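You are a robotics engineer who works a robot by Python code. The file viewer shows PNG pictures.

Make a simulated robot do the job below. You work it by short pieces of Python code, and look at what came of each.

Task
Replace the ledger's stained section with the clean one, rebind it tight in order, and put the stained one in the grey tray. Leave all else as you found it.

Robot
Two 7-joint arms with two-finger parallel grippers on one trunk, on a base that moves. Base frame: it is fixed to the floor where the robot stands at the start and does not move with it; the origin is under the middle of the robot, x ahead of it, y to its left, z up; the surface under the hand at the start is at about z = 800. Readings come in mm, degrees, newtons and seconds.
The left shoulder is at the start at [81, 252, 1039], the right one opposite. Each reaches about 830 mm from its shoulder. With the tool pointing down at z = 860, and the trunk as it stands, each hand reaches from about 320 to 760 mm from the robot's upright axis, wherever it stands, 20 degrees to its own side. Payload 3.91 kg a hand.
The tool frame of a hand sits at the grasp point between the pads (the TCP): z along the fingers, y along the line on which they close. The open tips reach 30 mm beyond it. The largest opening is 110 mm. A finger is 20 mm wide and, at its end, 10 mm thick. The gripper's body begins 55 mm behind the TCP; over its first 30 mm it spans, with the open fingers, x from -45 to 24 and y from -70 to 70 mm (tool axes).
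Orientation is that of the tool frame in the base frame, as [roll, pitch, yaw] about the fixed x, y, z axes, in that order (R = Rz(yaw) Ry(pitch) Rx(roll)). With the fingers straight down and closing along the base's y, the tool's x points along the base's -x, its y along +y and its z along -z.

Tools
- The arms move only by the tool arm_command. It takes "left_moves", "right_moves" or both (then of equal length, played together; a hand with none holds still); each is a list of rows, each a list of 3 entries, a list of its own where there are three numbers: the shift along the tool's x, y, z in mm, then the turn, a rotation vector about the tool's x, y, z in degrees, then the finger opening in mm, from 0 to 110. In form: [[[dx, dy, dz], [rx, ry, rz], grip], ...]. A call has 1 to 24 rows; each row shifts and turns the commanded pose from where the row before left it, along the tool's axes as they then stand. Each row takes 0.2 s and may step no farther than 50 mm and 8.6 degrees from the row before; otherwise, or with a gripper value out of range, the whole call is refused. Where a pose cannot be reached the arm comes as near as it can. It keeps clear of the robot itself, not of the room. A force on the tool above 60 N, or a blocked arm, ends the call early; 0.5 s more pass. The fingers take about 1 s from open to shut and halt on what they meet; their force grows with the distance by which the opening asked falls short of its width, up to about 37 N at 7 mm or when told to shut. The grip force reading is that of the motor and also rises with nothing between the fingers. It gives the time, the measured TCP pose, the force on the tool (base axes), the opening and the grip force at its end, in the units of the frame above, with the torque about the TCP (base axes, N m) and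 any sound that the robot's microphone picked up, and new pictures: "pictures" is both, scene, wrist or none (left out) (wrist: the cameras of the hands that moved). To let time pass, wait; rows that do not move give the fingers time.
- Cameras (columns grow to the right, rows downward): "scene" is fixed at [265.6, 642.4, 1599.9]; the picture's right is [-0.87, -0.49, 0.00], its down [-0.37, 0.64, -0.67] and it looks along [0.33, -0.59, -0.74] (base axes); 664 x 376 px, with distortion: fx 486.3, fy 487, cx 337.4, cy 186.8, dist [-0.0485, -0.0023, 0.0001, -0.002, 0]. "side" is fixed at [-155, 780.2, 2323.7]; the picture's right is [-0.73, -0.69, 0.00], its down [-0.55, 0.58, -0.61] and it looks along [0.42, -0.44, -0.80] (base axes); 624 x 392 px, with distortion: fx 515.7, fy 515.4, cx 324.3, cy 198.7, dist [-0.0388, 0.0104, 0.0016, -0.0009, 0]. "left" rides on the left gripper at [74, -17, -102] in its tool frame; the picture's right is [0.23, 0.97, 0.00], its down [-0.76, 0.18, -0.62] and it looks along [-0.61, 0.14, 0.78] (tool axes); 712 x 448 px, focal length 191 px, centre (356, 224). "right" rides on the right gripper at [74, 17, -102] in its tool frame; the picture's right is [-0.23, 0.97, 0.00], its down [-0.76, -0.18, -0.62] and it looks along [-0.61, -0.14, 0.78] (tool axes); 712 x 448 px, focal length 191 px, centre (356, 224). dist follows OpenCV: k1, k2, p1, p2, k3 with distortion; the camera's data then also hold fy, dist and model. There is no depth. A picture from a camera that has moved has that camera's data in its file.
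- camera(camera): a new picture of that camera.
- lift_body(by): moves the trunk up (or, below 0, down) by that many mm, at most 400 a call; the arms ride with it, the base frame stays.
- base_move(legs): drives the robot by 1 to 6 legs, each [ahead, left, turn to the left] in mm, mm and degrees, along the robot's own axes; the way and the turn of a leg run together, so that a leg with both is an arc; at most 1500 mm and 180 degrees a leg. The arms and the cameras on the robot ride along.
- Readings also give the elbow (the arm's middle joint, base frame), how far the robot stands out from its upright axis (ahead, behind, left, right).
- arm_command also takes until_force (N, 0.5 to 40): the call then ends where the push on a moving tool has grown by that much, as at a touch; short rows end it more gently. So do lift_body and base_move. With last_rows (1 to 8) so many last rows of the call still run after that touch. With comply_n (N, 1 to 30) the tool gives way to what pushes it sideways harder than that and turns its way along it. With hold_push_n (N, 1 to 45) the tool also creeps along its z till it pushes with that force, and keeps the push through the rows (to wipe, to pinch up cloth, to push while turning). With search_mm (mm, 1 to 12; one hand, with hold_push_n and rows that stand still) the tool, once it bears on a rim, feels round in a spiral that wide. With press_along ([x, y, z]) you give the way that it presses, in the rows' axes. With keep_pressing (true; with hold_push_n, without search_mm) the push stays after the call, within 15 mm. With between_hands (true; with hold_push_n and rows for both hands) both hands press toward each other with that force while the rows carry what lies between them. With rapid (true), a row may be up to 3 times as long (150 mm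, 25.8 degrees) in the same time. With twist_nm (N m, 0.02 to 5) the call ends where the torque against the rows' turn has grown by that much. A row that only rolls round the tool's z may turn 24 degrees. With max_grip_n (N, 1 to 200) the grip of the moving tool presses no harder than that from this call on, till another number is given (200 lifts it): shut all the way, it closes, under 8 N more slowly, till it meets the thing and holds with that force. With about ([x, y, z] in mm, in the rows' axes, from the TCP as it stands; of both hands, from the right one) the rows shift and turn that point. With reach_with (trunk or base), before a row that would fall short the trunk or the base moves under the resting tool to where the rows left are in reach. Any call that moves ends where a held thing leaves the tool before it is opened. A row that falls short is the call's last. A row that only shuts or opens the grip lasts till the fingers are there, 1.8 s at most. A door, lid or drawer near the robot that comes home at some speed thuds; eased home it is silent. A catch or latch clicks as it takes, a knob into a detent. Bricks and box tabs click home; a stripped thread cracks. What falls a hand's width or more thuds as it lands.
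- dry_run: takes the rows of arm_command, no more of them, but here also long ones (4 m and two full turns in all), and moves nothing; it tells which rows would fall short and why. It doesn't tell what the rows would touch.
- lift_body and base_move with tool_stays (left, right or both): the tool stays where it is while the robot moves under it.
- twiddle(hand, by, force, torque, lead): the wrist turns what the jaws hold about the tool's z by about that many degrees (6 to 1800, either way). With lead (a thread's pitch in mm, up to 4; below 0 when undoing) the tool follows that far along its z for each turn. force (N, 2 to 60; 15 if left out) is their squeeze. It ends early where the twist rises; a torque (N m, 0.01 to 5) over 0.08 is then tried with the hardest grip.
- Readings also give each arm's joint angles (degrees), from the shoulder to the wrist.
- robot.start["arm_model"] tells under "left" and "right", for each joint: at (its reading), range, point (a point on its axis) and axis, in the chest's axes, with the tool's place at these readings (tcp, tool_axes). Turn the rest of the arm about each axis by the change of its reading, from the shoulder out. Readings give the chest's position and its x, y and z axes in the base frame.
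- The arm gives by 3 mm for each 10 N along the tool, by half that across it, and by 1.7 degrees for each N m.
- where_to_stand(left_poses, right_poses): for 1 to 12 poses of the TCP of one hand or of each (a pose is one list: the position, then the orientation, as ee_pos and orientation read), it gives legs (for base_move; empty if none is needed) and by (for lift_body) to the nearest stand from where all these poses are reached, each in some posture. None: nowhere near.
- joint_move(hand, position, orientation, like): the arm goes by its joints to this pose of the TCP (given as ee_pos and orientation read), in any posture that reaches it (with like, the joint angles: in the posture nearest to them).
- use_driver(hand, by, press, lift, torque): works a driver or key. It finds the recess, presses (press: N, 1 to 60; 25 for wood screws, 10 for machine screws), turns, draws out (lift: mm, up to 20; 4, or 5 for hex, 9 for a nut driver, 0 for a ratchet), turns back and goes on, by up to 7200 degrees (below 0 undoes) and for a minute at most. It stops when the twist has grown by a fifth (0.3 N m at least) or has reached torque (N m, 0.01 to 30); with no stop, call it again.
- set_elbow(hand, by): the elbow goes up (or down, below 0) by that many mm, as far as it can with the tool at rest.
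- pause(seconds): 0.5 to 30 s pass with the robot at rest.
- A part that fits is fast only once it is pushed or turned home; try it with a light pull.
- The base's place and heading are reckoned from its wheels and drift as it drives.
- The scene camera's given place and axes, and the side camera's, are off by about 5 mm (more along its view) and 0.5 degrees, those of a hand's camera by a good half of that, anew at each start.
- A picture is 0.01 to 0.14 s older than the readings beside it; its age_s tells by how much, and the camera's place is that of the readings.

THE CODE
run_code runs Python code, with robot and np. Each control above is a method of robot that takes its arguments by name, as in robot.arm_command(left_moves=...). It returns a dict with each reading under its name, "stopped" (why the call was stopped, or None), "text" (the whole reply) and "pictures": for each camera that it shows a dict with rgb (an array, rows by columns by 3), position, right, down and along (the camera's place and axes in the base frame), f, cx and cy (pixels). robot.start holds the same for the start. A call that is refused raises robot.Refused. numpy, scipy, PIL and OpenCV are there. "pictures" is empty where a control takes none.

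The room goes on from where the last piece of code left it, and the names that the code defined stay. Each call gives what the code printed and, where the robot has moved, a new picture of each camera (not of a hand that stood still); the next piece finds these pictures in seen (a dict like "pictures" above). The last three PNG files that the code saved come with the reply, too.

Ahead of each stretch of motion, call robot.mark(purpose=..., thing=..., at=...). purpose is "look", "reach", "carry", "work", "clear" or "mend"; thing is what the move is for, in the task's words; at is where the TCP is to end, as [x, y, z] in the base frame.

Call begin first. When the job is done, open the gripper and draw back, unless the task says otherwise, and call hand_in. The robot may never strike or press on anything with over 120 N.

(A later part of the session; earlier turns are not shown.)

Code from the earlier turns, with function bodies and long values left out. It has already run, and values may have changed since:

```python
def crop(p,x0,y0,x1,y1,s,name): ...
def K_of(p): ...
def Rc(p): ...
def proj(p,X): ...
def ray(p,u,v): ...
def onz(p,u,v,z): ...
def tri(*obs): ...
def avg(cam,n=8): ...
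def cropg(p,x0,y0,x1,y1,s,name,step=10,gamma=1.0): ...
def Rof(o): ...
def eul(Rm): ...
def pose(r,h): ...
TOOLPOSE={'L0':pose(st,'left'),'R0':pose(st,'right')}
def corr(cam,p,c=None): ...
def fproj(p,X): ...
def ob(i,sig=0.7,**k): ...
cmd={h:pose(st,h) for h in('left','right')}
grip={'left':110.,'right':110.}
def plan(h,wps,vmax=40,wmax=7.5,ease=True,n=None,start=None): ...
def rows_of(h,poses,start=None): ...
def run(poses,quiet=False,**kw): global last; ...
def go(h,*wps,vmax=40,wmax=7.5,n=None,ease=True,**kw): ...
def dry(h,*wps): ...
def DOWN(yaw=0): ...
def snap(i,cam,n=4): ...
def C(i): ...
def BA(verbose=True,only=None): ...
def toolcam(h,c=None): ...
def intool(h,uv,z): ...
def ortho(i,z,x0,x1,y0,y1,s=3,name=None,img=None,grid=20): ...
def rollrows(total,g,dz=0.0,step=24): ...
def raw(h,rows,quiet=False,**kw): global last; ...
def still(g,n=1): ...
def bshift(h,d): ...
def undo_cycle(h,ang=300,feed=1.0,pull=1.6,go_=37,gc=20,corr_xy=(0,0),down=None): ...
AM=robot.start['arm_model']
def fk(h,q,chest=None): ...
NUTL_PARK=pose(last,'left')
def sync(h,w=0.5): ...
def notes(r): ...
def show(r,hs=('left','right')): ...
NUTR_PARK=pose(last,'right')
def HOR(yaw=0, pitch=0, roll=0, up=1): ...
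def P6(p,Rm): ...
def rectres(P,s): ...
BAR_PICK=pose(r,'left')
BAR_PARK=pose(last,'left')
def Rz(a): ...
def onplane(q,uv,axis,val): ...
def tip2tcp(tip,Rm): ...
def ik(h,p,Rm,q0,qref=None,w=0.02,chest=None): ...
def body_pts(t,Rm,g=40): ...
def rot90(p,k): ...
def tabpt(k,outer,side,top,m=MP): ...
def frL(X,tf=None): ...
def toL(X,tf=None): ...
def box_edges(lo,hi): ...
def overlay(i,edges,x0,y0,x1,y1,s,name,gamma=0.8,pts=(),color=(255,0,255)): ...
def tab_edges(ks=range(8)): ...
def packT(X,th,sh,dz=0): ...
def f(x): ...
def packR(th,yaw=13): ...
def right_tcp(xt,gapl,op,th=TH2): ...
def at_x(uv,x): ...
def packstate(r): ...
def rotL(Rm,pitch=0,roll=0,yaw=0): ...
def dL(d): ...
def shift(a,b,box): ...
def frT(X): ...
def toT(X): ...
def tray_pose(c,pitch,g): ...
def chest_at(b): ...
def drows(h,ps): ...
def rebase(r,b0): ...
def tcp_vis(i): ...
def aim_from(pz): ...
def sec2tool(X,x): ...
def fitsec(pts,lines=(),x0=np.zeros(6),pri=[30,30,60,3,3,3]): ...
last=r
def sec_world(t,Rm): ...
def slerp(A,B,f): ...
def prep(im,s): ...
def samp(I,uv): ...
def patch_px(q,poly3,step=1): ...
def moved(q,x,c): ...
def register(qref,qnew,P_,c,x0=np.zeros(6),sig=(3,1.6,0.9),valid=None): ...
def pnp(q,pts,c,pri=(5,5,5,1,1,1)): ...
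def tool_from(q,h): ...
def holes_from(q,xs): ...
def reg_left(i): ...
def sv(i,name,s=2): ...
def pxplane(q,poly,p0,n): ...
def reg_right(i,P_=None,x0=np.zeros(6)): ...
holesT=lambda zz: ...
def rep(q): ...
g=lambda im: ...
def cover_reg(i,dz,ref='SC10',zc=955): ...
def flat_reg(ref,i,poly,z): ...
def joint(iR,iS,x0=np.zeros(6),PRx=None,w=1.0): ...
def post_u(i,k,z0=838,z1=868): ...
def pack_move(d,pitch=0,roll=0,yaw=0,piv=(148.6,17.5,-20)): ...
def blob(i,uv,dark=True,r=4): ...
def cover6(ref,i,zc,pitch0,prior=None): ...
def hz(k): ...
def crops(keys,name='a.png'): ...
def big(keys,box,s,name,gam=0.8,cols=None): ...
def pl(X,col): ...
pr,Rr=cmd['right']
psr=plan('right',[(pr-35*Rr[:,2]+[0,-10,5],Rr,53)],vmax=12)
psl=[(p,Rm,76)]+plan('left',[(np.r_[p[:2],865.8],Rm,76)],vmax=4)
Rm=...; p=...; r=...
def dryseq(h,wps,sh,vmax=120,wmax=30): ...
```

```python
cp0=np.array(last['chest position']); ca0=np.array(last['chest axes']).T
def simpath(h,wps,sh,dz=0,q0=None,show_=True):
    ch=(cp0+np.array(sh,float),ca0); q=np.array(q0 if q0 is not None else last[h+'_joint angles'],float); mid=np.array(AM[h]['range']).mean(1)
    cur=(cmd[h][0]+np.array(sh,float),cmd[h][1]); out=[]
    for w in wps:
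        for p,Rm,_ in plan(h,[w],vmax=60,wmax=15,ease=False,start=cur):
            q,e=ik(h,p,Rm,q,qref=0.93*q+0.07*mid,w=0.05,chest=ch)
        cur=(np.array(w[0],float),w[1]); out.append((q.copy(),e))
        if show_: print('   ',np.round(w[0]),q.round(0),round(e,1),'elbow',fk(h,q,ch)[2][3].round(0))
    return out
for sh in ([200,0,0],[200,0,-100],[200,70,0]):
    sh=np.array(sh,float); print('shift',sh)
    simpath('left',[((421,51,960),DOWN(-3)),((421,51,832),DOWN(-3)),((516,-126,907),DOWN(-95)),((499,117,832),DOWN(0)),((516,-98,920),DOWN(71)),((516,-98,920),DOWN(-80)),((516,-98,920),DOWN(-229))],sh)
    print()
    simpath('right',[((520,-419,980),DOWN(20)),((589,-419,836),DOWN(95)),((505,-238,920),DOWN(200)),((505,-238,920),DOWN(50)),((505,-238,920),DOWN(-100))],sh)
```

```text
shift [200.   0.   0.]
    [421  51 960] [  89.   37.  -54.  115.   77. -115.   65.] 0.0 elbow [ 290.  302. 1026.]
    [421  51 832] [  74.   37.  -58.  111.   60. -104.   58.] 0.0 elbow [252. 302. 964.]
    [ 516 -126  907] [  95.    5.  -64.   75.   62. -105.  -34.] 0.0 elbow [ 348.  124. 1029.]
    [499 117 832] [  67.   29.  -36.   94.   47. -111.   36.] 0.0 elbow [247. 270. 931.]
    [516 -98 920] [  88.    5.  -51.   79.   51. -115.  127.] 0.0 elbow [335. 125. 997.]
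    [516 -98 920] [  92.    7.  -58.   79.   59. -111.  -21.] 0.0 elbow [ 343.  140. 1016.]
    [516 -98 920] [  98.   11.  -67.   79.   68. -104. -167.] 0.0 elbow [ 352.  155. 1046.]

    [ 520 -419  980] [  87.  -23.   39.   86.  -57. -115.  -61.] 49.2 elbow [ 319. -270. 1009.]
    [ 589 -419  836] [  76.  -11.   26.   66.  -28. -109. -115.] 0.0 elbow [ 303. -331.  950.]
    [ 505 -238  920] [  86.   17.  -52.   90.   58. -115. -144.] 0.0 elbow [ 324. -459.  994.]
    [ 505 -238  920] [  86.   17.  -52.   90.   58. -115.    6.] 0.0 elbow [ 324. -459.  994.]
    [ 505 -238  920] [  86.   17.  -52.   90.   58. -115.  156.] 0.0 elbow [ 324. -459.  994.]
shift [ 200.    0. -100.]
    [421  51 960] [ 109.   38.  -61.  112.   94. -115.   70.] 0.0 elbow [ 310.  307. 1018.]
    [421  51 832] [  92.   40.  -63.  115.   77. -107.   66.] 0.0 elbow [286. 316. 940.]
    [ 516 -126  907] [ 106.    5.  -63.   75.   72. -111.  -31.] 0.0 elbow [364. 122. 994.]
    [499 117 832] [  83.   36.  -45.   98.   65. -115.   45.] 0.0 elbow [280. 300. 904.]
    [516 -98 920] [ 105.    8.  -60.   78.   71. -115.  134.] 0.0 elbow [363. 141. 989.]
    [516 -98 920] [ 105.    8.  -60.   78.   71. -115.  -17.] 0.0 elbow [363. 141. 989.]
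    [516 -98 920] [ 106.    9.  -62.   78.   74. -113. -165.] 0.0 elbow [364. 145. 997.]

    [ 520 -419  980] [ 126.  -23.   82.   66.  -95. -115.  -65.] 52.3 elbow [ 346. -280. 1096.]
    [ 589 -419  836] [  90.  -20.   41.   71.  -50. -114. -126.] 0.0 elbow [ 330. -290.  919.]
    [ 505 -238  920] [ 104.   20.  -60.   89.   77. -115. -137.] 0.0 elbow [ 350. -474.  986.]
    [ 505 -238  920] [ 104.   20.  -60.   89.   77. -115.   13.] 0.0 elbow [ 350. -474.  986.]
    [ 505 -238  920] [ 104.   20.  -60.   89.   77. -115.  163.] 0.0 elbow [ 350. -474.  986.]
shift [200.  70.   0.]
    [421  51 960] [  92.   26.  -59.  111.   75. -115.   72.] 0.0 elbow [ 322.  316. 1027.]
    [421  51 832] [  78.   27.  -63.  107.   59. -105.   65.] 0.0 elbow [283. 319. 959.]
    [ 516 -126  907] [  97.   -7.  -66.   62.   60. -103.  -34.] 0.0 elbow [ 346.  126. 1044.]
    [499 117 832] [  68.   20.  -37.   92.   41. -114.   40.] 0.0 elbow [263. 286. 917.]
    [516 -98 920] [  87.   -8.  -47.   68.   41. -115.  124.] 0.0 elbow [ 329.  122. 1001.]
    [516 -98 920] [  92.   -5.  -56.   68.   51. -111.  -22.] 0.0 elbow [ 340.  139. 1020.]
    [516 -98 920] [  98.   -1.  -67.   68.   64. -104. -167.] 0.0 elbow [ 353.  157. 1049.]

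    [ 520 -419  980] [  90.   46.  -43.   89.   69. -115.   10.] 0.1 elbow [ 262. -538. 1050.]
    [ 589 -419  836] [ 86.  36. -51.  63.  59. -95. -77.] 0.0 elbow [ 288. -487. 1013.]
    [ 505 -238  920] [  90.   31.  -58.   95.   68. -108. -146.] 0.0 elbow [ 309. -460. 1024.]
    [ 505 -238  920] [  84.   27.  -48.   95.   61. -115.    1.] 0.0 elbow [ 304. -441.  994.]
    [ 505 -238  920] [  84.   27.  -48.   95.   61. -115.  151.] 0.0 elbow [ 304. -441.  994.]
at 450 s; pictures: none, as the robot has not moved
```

```python
SH=np.array([200.,0,0])
def jpath(h,p1,R1,qlike,g1,n,lift=0,w=0.05):
    q0=np.array(last[h+'_joint angles'],float); q1,e=ik(h,p1,R1,np.array(qlike,float),qref=qlike,w=w); print(h,'q1',q1.round(0),round(e,2))
    t0,R0_,_=fk(h,q0); t1,R1_,_=fk(h,q1); d0=cmd[h][0]-t0; d1=np.array(p1)-t1; E0=R0_.T@cmd[h][1]; E1=R1_.T@R1
    w_=np.ones(n); w_[0]=w_[-1]=0.4; s=np.cumsum(w_)/w_.sum(); out=[]
    for f in s:
        t,Rm,_=fk(h,q0+f*(q1-q0)); out.append((t+d0+f*(d1-d0)+[0,0,lift*np.sin(np.pi*f**0.7)],Rm@slerp(E0,E1,f),grip[h]+f*(g1-grip[h])))
    return out
for h in ('left','right'): cmd[h]=pose(last,h)
pl=jpath('left',np.array([421,51,935.])-SH,DOWN(-3),[85,38,-56,114,73,-111,63],40,20,lift=25)
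pr_=jpath('right',np.array([585,-419,935.])-SH,DOWN(95),[88,28,-50,70,62,-105,-77],44,20,lift=0)
for a,b in zip(pl[::2],pr_[::2]): print(a[0].round(0),a[1][:,2].round(2),(a[0]+a[1]@[74,-17,-102]).round(0),'|',b[0].round(0),b[1][:,2].round(2))
rl,rr=rows_of('left',pl),rows_of('right',pr_)
print(max(np.linalg.norm(x[1]) for x in rl+rr),max(np.linalg.norm(x[0]) for x in rl+rr))
print(robot.dry_run(left_moves=rl,right_moves=rr)['text'])
```

```text
left q1 [  86.   38.  -56.  115.   74. -112.   64.] 0.0
right q1 [  92.   31.  -48.   72.   60. -109.  -67.] 0.01
[280. -98. 876.] [ 0.8 -0.5 -0. ] [231.  18. 858.] | [ 261. -204.  883.] [ 1.   0.1 -0.1]
[310. -74. 898.] [ 0.9 -0.3 -0.1] [234.  25. 873.] | [ 297. -228.  856.] [ 1.   0.1 -0.3]
[329. -47. 908.] [ 1.  -0.1 -0.2] [230.  29. 884.] | [ 328. -257.  835.] [ 0.9 -0.  -0.4]
[337. -21. 910.] [ 0.9  0.  -0.3] [222.  30. 894.] | [ 354. -289.  823.] [ 0.8 -0.1 -0.6]
[335.   1. 908.] [ 0.8  0.1 -0.5] [211.  29. 906.] | [ 373. -320.  818.] [ 0.7 -0.2 -0.7]
[324.  18. 904.] [ 0.7  0.2 -0.7] [198.  26. 922.] | [ 386. -349.  823.] [ 0.6 -0.2 -0.8]
[305.  30. 903.] [ 0.6  0.2 -0.8] [185.  23. 943.] | [ 393. -374.  836.] [ 0.4 -0.2 -0.9]
[282.  38. 906.] [ 0.4  0.2 -0.9] [172.  22. 968.] | [ 395. -394.  858.] [ 0.3 -0.2 -0.9]
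[255.  44. 915.] [ 0.2  0.1 -1. ] [160.  26. 998.] | [ 392. -408.  888.] [ 0.1 -0.1 -1. ]
[227.  50. 931.] [ 0.  0. -1.] [ 148.   35. 1030.] | [ 387. -418.  926.] [ 0. -0. -1.]
8.951206190787921 26.30788750546117
every row is in reach
at 450 s; pictures: scene, side
```

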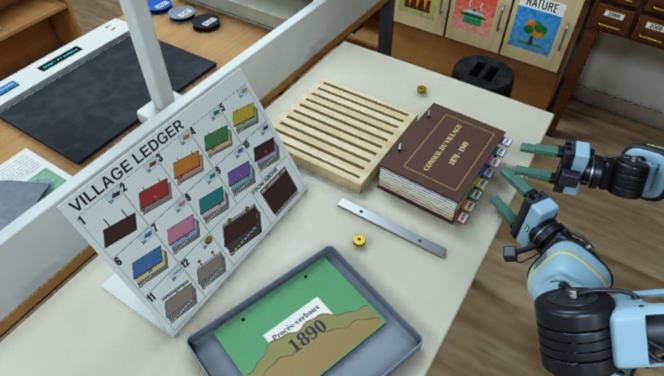

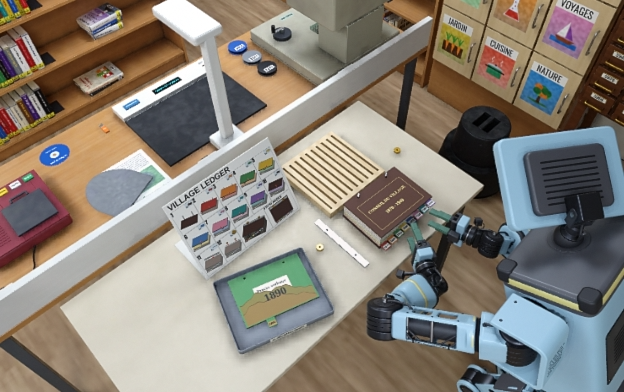

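```python
def simposes(h,ps,sh=(0,0,0),every=3,k=0.05):
    ch=(np.array(last['chest position'])+np.array(sh,float),np.array(last['chest axes']).T); q=np.array(last[h+'_joint angles'],float); mid=np.array(AM[h]['range']).mean(1)
    for i,(p,Rm,_) in enumerate(ps):
        q,e=ik(h,p,Rm,q,qref=(1-k)*q+k*mid,w=0.05,chest=ch)
        if i%every==every-1 or i==len(ps)-1: print('  ',h,p.round(0),q.round(0),round(e,1),fk(h,q,ch)[2][3].round(0))
    return q
pl=plan('left',[(np.array([421,51,935.])-SH,DOWN(-3),40)],n=18)
Rr0=cmd['right'][1]
pr_=plan('right',[((262,-270,932),slerp(Rr0,DOWN(95),0.45),48),((320,-350,940),slerp(Rr0,DOWN(95),0.85),46),(np.array([585,-419,935.])-SH,DOWN(95),44)],vmax=20,wmax=7,n=18)
simposes('left',pl); simposes('right',pr_)
rl,rr=rows_of('left',pl),rows_of('right',pr_)
print(max(np.linalg.norm(x[1]) for x in rl+rr),max(np.linalg.norm(x[0]) for x in rl+rr))
print(robot.dry_run(left_moves=rl,right_moves=rr)['text'])
```

```text
left [265. -80. 877.] [  89.   34. -107.  120.  -31.  -71.   24.] 0.0 [  88.  285. 1000.]
   left [256. -53. 889.] [ 79.  34. -88. 127. -12. -84.  19.] 0.0 [ 66. 283. 964.]
   left [247. -25. 901.] [  72.   30.  -69.  129.    5. -101.   20.] 0.0 [ 57. 264. 937.]
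   left [237.   2. 913.] [  72.   27.  -56.  127.   24. -115.   30.] 0.0 [ 64. 249. 935.]
   left [228.  29. 925.] [  83.   33.  -57.  121.   55. -115.   53.] 0.0 [ 86. 281. 991.]
   left [221.  51. 935.] [  84.   36.  -52.  115.   72. -115.   63.] 0.0 [  82.  298. 1004.]
   right [ 257. -228.  906.] [ 44.  25. -49. 130. -20. -73. -38.] 0.0 [ -53. -504.  851.]
   right [ 261. -263.  928.] [ 55.  27. -42. 132.   8. -94. -45.] 0.0 [  -2. -513.  881.]
   right [ 287. -305.  935.] [  65.   28.  -35.  122.   32. -106.  -48.] 0.0 [  40. -524.  920.]
   right [ 319. -348.  940.] [  75.   28.  -34.  104.   47. -114.  -54.] 0.0 [  76. -525.  962.]
   right [ 355. -388.  937.] [  82.   29.  -36.   88.   51. -114.  -62.] 0.0 [  95. -527.  991.]
   right [ 385. -419.  935.] [  88.   27.  -38.   72.   51. -114.  -70.] 0.0 [ 113. -518. 1018.]
8.280866704035272 17.991119892880487
every row is in reach
at 450 s; pictures: scene, side
```

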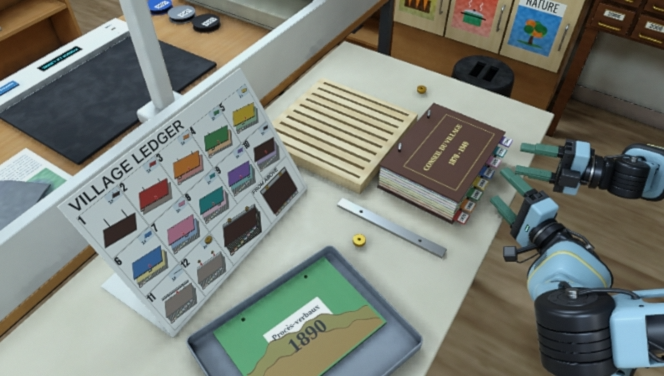

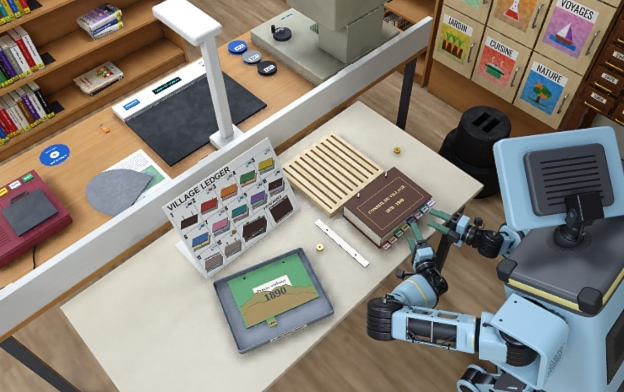

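```python
robot.mark(purpose='reach',thing='clamp bar and right nut',at=[421,51,935])
r=run({'left':pl,'right':pr_}); print(r['left_elbow'],r['right_elbow'])
ok=all(np.linalg.norm(pose(r,h)[0]-cmd[h][0])<5 for h in ('left','right')) and not r['stopped']
if ok:
    r=robot.base_move(legs=[[200,0,0]]); last=r; show(r); print(r['robot x, y, heading'],r['chest position'])
    for h in ('left','right'): cmd[h]=pose(r,h)
    snap('L48','left'); snap('R30','right'); snap('SC30','scene')
```

```text
t 453.8 stopped None []
  left [220.4, 51.4, 936.8] [-179.6, -0.1, 177.4] F [0.9, -0.4, -0.5] T [-0.02, -0.01, 0.0] open 40.4 0.0 q [98.0, 42.4, -70.5, 115.4, 80.8, -101.5, 67.2]
  right [385.0, -418.6, 936.0] [-180.0, 0.3, -85.2] F [0.3, 0.6, -0.6] T [0.01, 0.0, 0.06] open 44.5 0.0 q [96.3, 33.4, -55.9, 71.5, 66.5, -105.0, -64.9]
   >> left joints allow a turn about the tool's z of: [240.0, -100.0]
   >> right joints allow a turn about the tool's z of: [240.0, -110.0]
[85.9, 326.4, 1067.7] [115.5, -545.4, 1055.0]
t 455.8 stopped None []
  left [421.8, 51.3, 935.8] [-179.6, -0.1, 177.4] F [-0.9, -0.1, 0.1] T [-0.01, 0.02, -0.04] open 40.4 0.0 q [98.0, 42.3, -70.5, 115.3, 80.7, -101.5, 67.1]
  right [588.4, -417.1, 936.1] [179.8, 0.1, -85.1] F [-0.3, 0.6, 0.8] T [0.01, 0.01, -0.01] open 44.5 0.0 q [96.5, 33.3, -56.1, 71.4, 66.4, -105.3, -64.9]
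[-24.8, -129.2, 0.2] [17.5, -130.3, 1149.8]
at 456 s; pictures: scene, right, left, side
```

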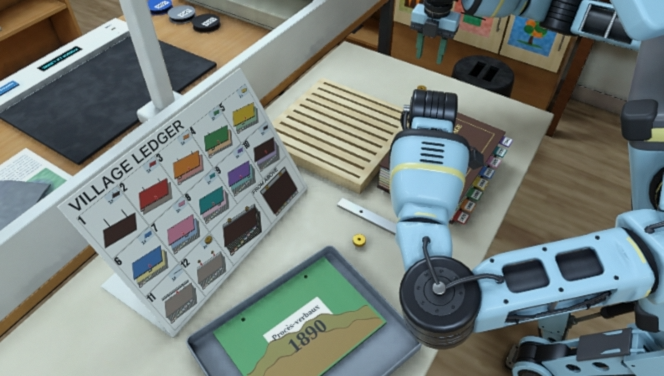

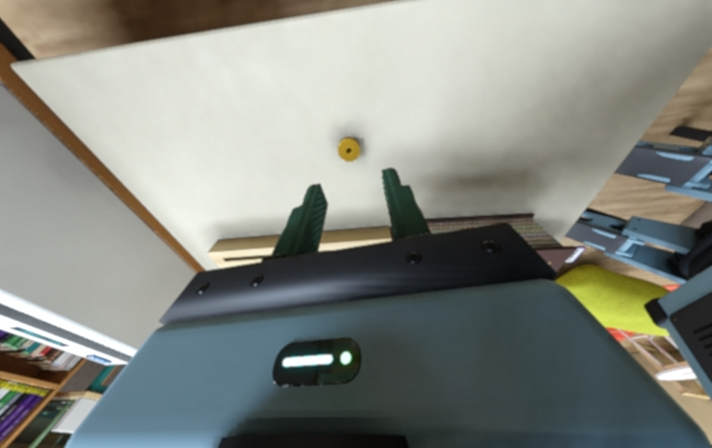

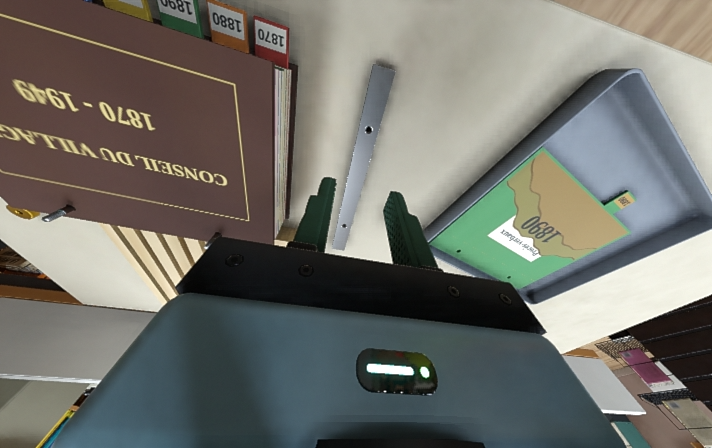

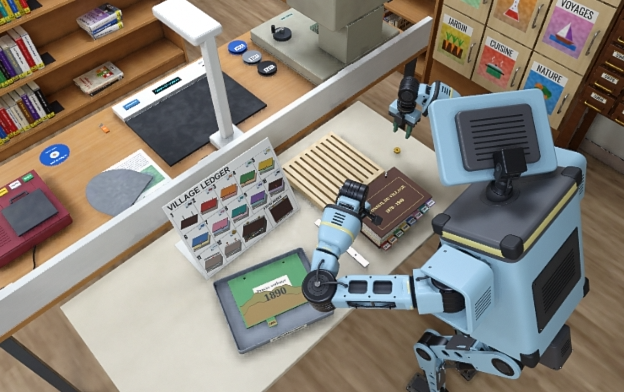

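```python
big(['L48','L13','L14'],(300,40,440,270),3,'a.png')
big(['R30','R7'],(315,110,395,190),8,'b.png')
big(['L48'],(0,170,260,270),5,'c.png')
```

```text
at 456 s; pictures: a.png, b.png, c.png
```

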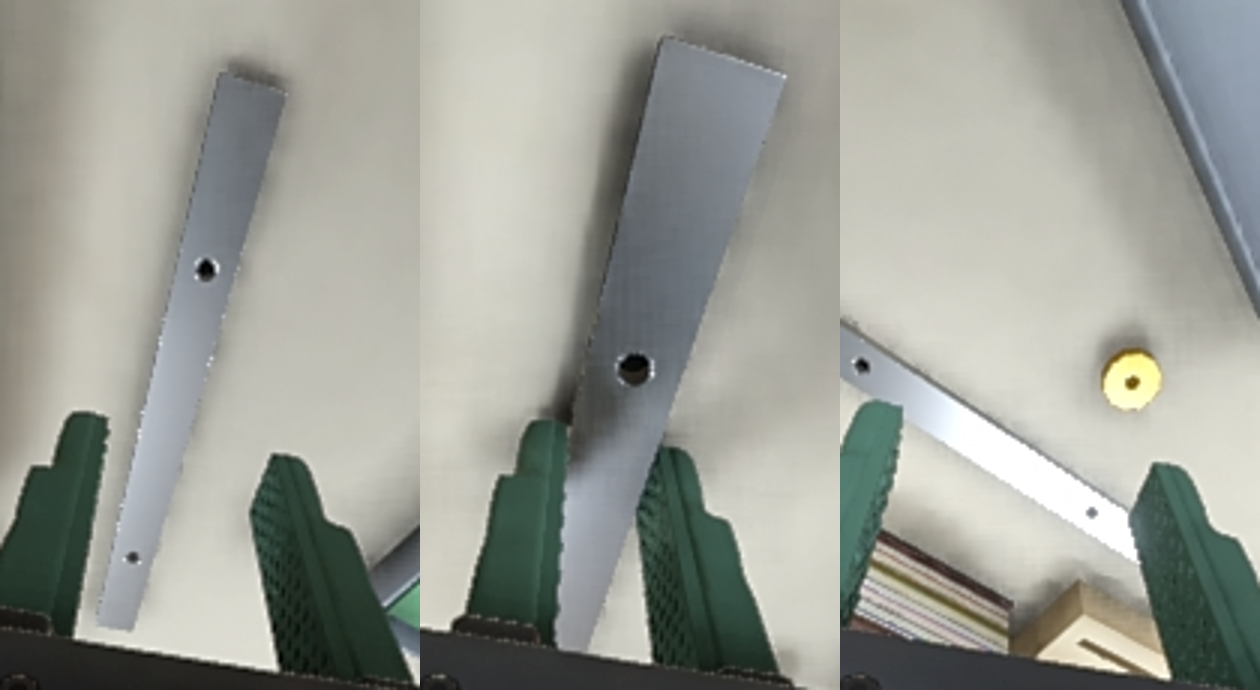

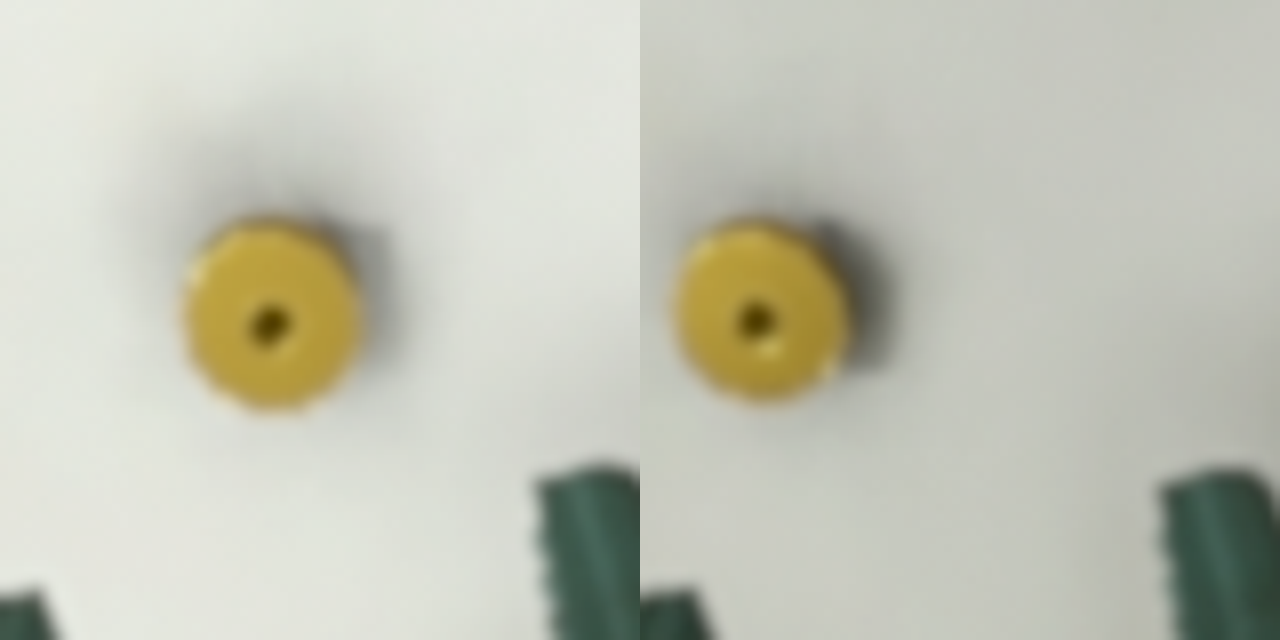

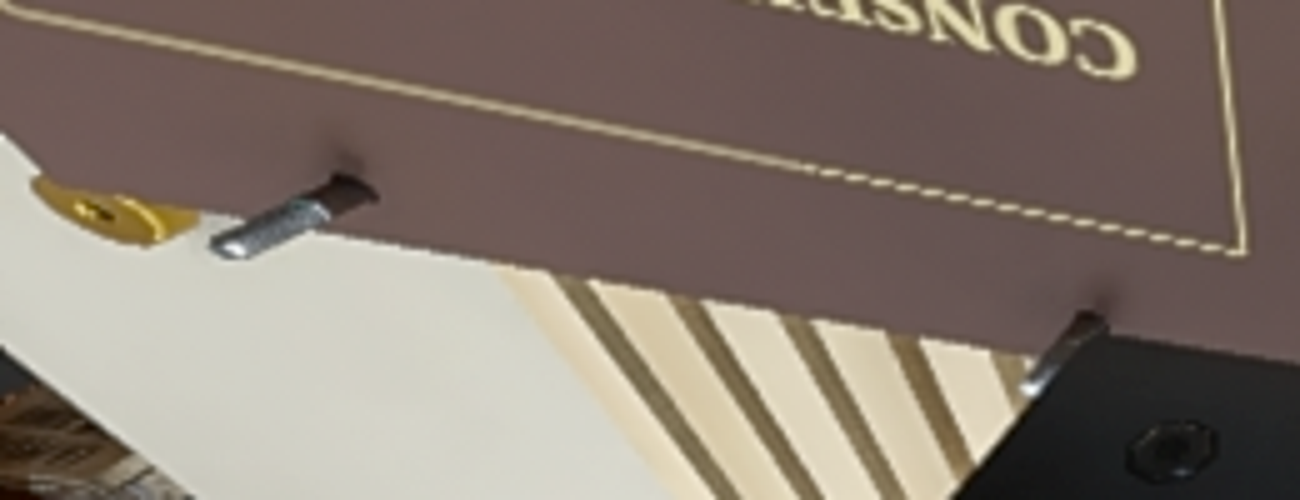

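```python
def at(i,uv,z): return onz(C(i),uv[0],uv[1],z)
def px(X,box0,s): return np.array(X,float)/s+np.array(box0)-0.5
h1=at('L48',px((206,269),(300,40),3),807); h2=at('L48',px((133,557),(300,40),3),807); print('bar holes',h1,h2,np.linalg.norm(h2-h1),np.degrees(np.arctan2(*(h2-h1)[1::-1])))
g1=at('L14',px((862-840,366),(300,40),3),807); g2=at('L14',px((1092-840,512),(300,40),3),807); print('then',g1,g2,np.linalg.norm(g2-g1),np.degrees(np.arctan2(*(g2-g1)[1::-1])))
print('in hand then',intool('left',px((635-420,369),(300,40),3),25), 'tcp_vis',tcp_vis('L48'))
print('left nut then',at('L14',px((1132-840,383),(300,40),3),814))
n1=at('R30',px((270,325),(315,110),8),814); n0=at('R7',px((756-640,321),(315,110),8),814); print('right nut',n1,n0,'tcp_vis',tcp_vis('R30'))
print('posts from L48',at('L48',px((230,247),(0,170),5),894),at('L48',px((1031,388),(0,170),5),894),at('L48',px((352,190),(0,170),5),875))
big(['R4','R5','R6'],(312,150,392,230),6,'a.png'); big(['L2','L5','L6'],(320,160,400,240),6,'b.png')
```

```text
bar holes [394.9  55.3 807. ] [534.   48.4 807. ] 139.2339743781597 -2.8522940492406637
then [390.6  53.5 807. ] [529.8  46.5 807. ] 139.42658783295556 -2.8744156561102265
in hand then [29.1  0.  25. ] tcp_vis [422.3  51.3 936.1]
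left nut then [497.3 116.2 814. ]
right nut [ 594.2 -417.4  814. ] [ 589.  -421.5  814. ] tcp_vis [ 588.9 -416.6  935.4]
posts from L48 [ 509.3 -235.1  894. ] [520.9 -96.4 894. ] [ 508.8 -234.2  875. ]
at 456 s; pictures: a.png, b.png
```

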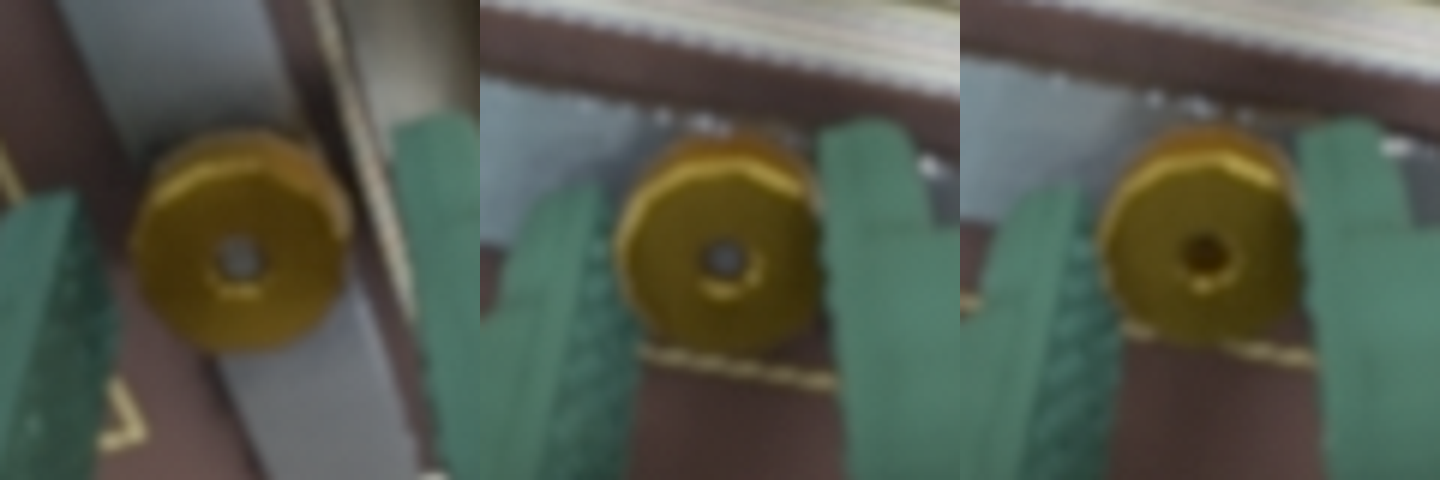

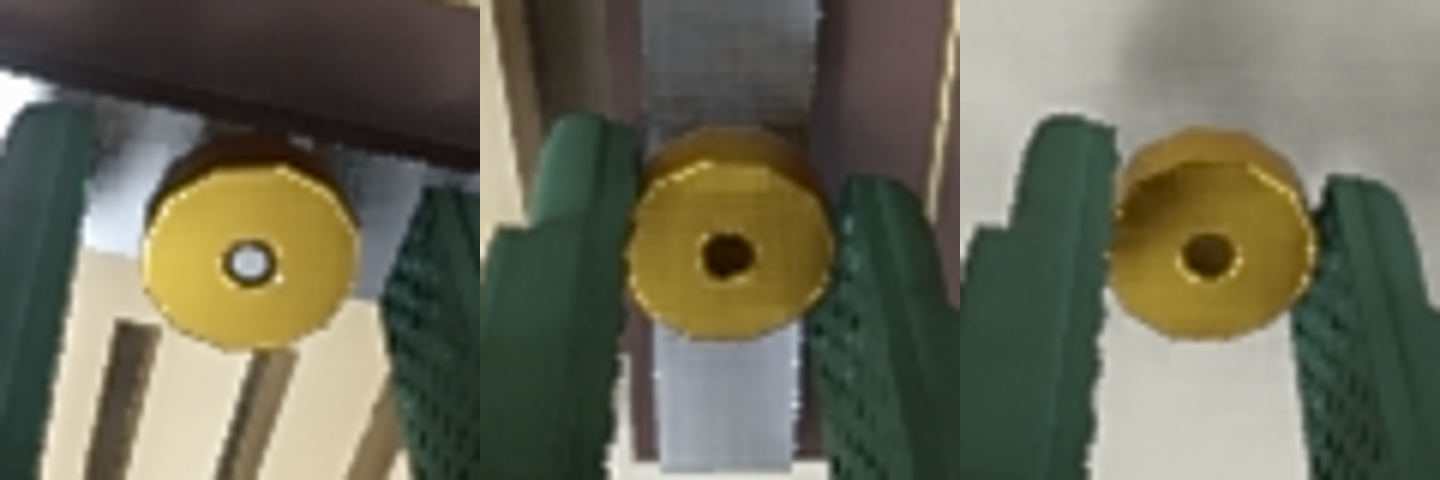

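```python
robot.mark(purpose='reach',thing='clamp bar and right nut',at=[424,54,832])
for h,i in (('left','L48'),('right','R30')): cmd[h]=(0.5*(tcp_vis(i)+pose(last,h)[0]),slerp(pose(last,h)[1],DOWN(-2.8 if h=='left' else 95),0.5))
pl=plan('left',[((424.0,53.9,900),DOWN(-2.85),38),((424.0,53.9,833.5),DOWN(-2.85),34)],vmax=22)
pr_=plan('right',[((594.2,-417.0,900),DOWN(95),42),((594.2,-417.0,836),DOWN(95),38)],vmax=22)
r=run({'left':pl+[pl[-1]],'right':pr_+[pr_[-1]]})
snap('L49','left'); snap('R31','right')
big(['L49','L13'],(320,40,440,270),4,'a.png'); big(['R31','R6'],(312,150,392,230),8,'b.png')
```

```text
t 457.3 stopped None []
  left [422.1, 53.0, 831.5] [180.0, 0.1, 177.4] F [-0.3, 0.1, 1.1] T [0.0, 0.0, 0.0] open 34.4 0.0 q [88.0, 41.9, -75.8, 111.1, 68.7, -92.3, 63.4]
  right [594.1, -417.0, 837.0] [179.6, 0.0, -85.1] F [0.4, -0.1, 0.5] T [-0.01, 0.01, -0.04] open 38.5 0.0 q [89.0, 30.7, -58.0, 64.7, 61.8, -94.7, -68.6]
   >> left joints allow a turn about the tool's z of: [240.0, -120.0]
   >> right joints allow a turn about the tool's z of: [290.0, -100.0]
at 457 s; pictures: scene, right, left, side, a.png, b.png
```

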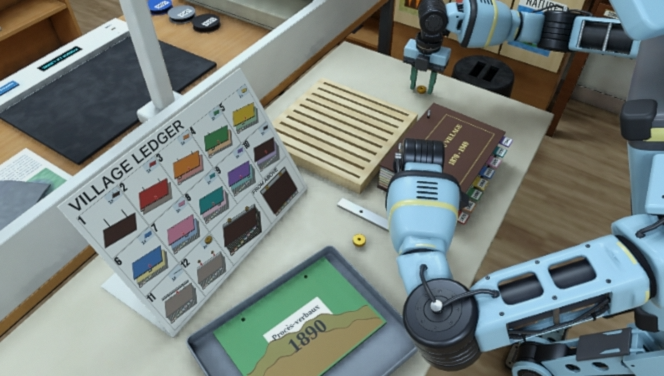

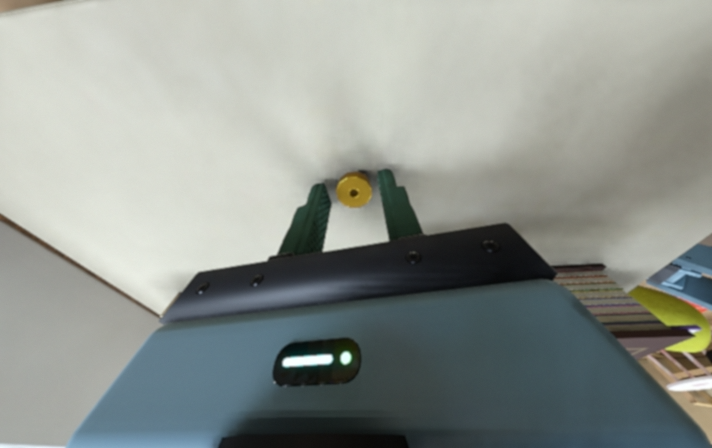

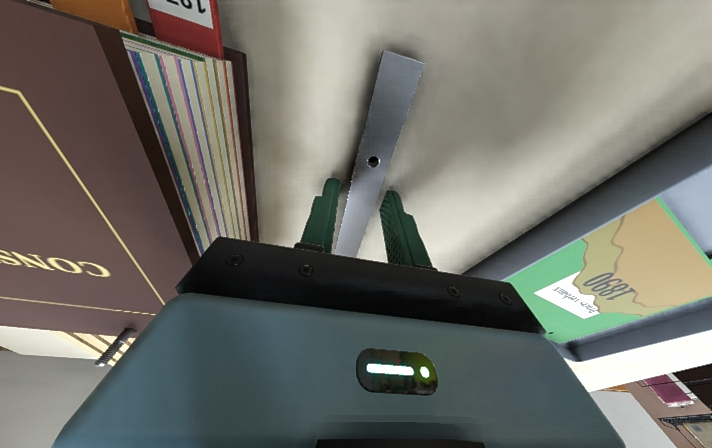

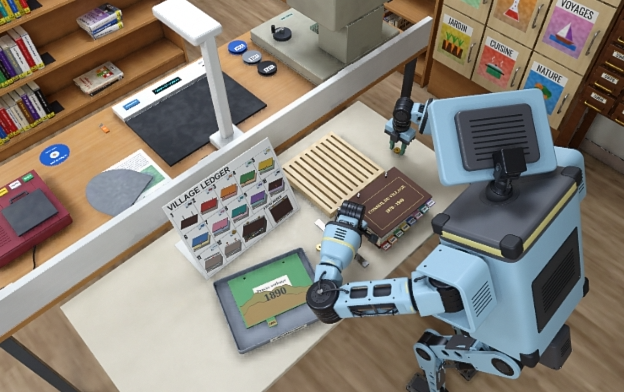

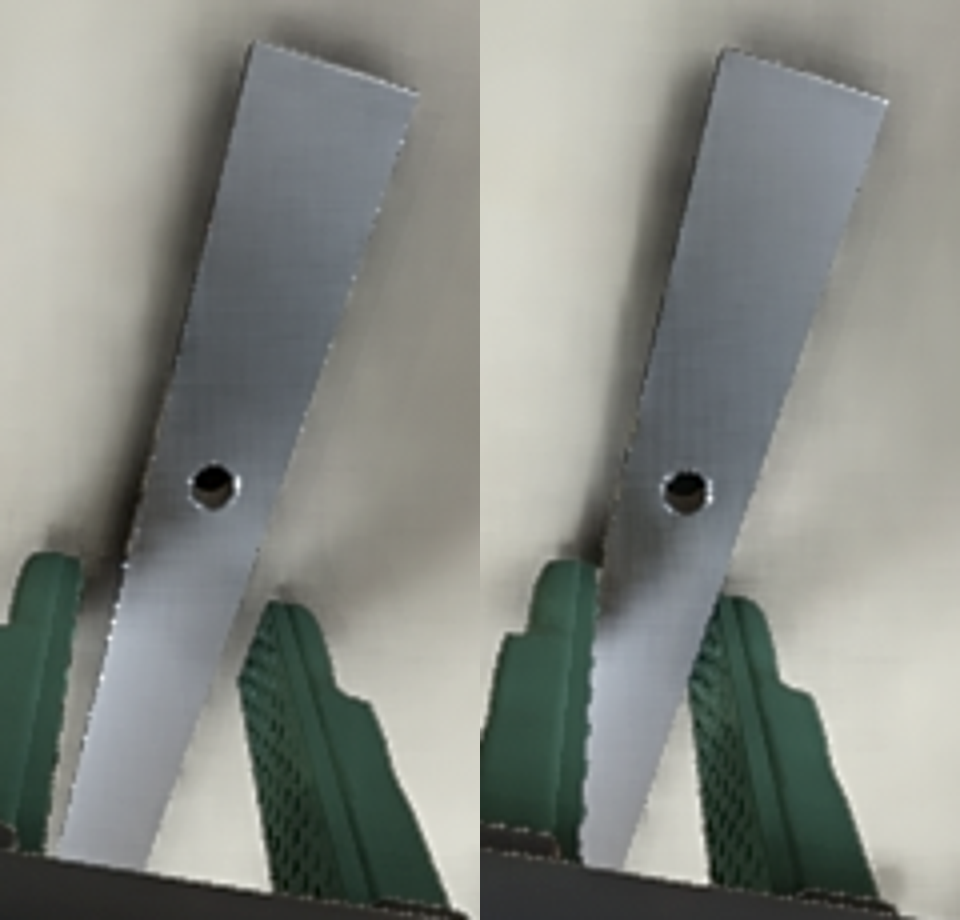

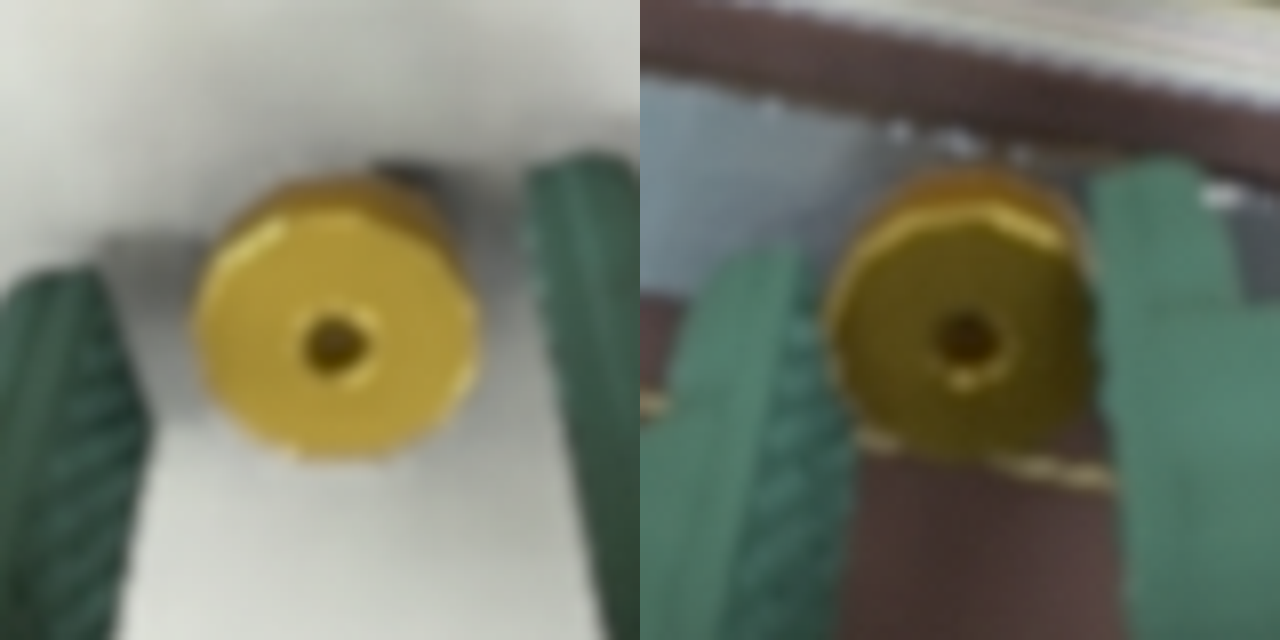

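```python
print('R31',intool('right',px((336,348),(312,150),8),22.5),'R6',intool('right',px((325,342),(312,150),8),22.0),'R4',intool('right',px((240,258),(312,150),6),22.5),'R5',intool('right',px((725-480,260),(312,150),6),22.5))
print('L49',intool('left',px((214,486),(320,40),4),25.2),'L13',intool('left',px((686-480,492),(320,40),4),25))
print('L2',intool('left',px((249,262),(320,160),6),17.6),'L5',intool('left',px((730-480,257),(320,160),6),21),'L6',intool('left',px((1210-960,257),(320,160),6),21))
print(tcp_vis('L49'),tcp_vis('R31'))
```

```text
R31 [ 0.9  1.6 22.5] R6 [ 2.   0.9 22. ] R4 [ 1.6  0.3 22.5] R5 [ 1.2  0.8 22.5]
L49 [30.2  1.  25.2] L13 [29.  -0.1 25. ]
L2 [ 1.1 -0.1 17.6] L5 [-0.3  0.4 21. ] L6 [-0.3  0.4 21. ]
[424.5  53.7 834.2] [ 596.  -417.5  835. ]
at 457 s; pictures: none, as the robot has not moved
```

```python
r=run({'left':[(cmd['left'][0]+cmd['left'][1]@[1.0,1.0,0.9],cmd['left'][1],31)],'right':[(cmd['right'][0]+cmd['right'][1]@[-0.4,0.8,0.6],cmd['right'][1],35)]},quiet=True)
r=run({'left':[cmd['left']+(14,)]*3,'right':[cmd['right']+(19,)]*3})
if 18<r['left_opening']<24 and 22<r['right_opening']<28:
    robot.mark(purpose='carry',thing='clamp bar onto the posts',at=[518.5,-125,907])
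    p,Rm=cmd['left']; pr,Rr=cmd['right']
    pl=plan('left',[(p+[0,0,40],Rm),(p+[15,-15,105],DOWN(-14)),((480,-50,955),DOWN(-55)),((517,-120,948),DOWN(-92)),((518.5,-125.2,936),DOWN(-94.7))],vmax=28,wmax=7.5)
    pr_=plan('right',[(pr+[0,0,40],Rr),(pr+[-25,0,112],DOWN(125))],vmax=16,wmax=5)
    r=run({'left':pl+[pl[-1]],'right':pr_})
    snap('L50','left'); snap('R32','right'); snap('SC31','scene')
    big(['L50','L12'],(320,30,440,260),4,'a.png'); big(['R32','R6'],(312,150,392,230),8,'b.png')
```

```text
t 459.2 stopped None []
  left [422.0, 54.5, 831.5] [-180.0, 0.1, 177.4] F [0.2, 1.6, 0.9] T [0.01, -0.17, 0.0] open 21.3 36.9 q [87.9, 42.1, -75.8, 111.2, 68.7, -92.3, 63.4]
  right [594.1, -416.8, 837.3] [179.6, 0.0, -85.1] F [0.1, 0.1, 0.0] T [-0.02, 0.04, 0.02] open 25.6 36.7 q [88.7, 30.9, -58.0, 65.2, 61.8, -94.7, -68.3]
   >> left joints allow a turn about the tool's z of: [240.0, -120.0]
   >> right joints allow a turn about the tool's z of: [290.0, -100.0]
t 462.9 stopped None []
  left [518.4, -123.3, 937.0] [179.9, 0.2, 85.5] F [0.0, -0.3, -1.8] T [0.06, -0.01, -0.02] open 21.3 36.6 q [107.1, 8.5, -78.7, 75.7, 78.6, -97.0, -29.0]
  right [566.8, -416.2, 946.8] [-180.0, 0.2, -55.0] F [-0.1, -0.3, -0.7] T [-0.01, 0.01, 0.01] open 25.6 36.6 q [97.9, 37.4, -59.5, 78.4, 71.4, -105.1, -90.4]
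   >> left joints allow a turn about the tool's z of: [140.0, -210.0]
   >> right joints allow a turn about the tool's z of: [260.0, -80.0]
at 463 s; pictures: scene, right, left, side, a.png, b.png
```

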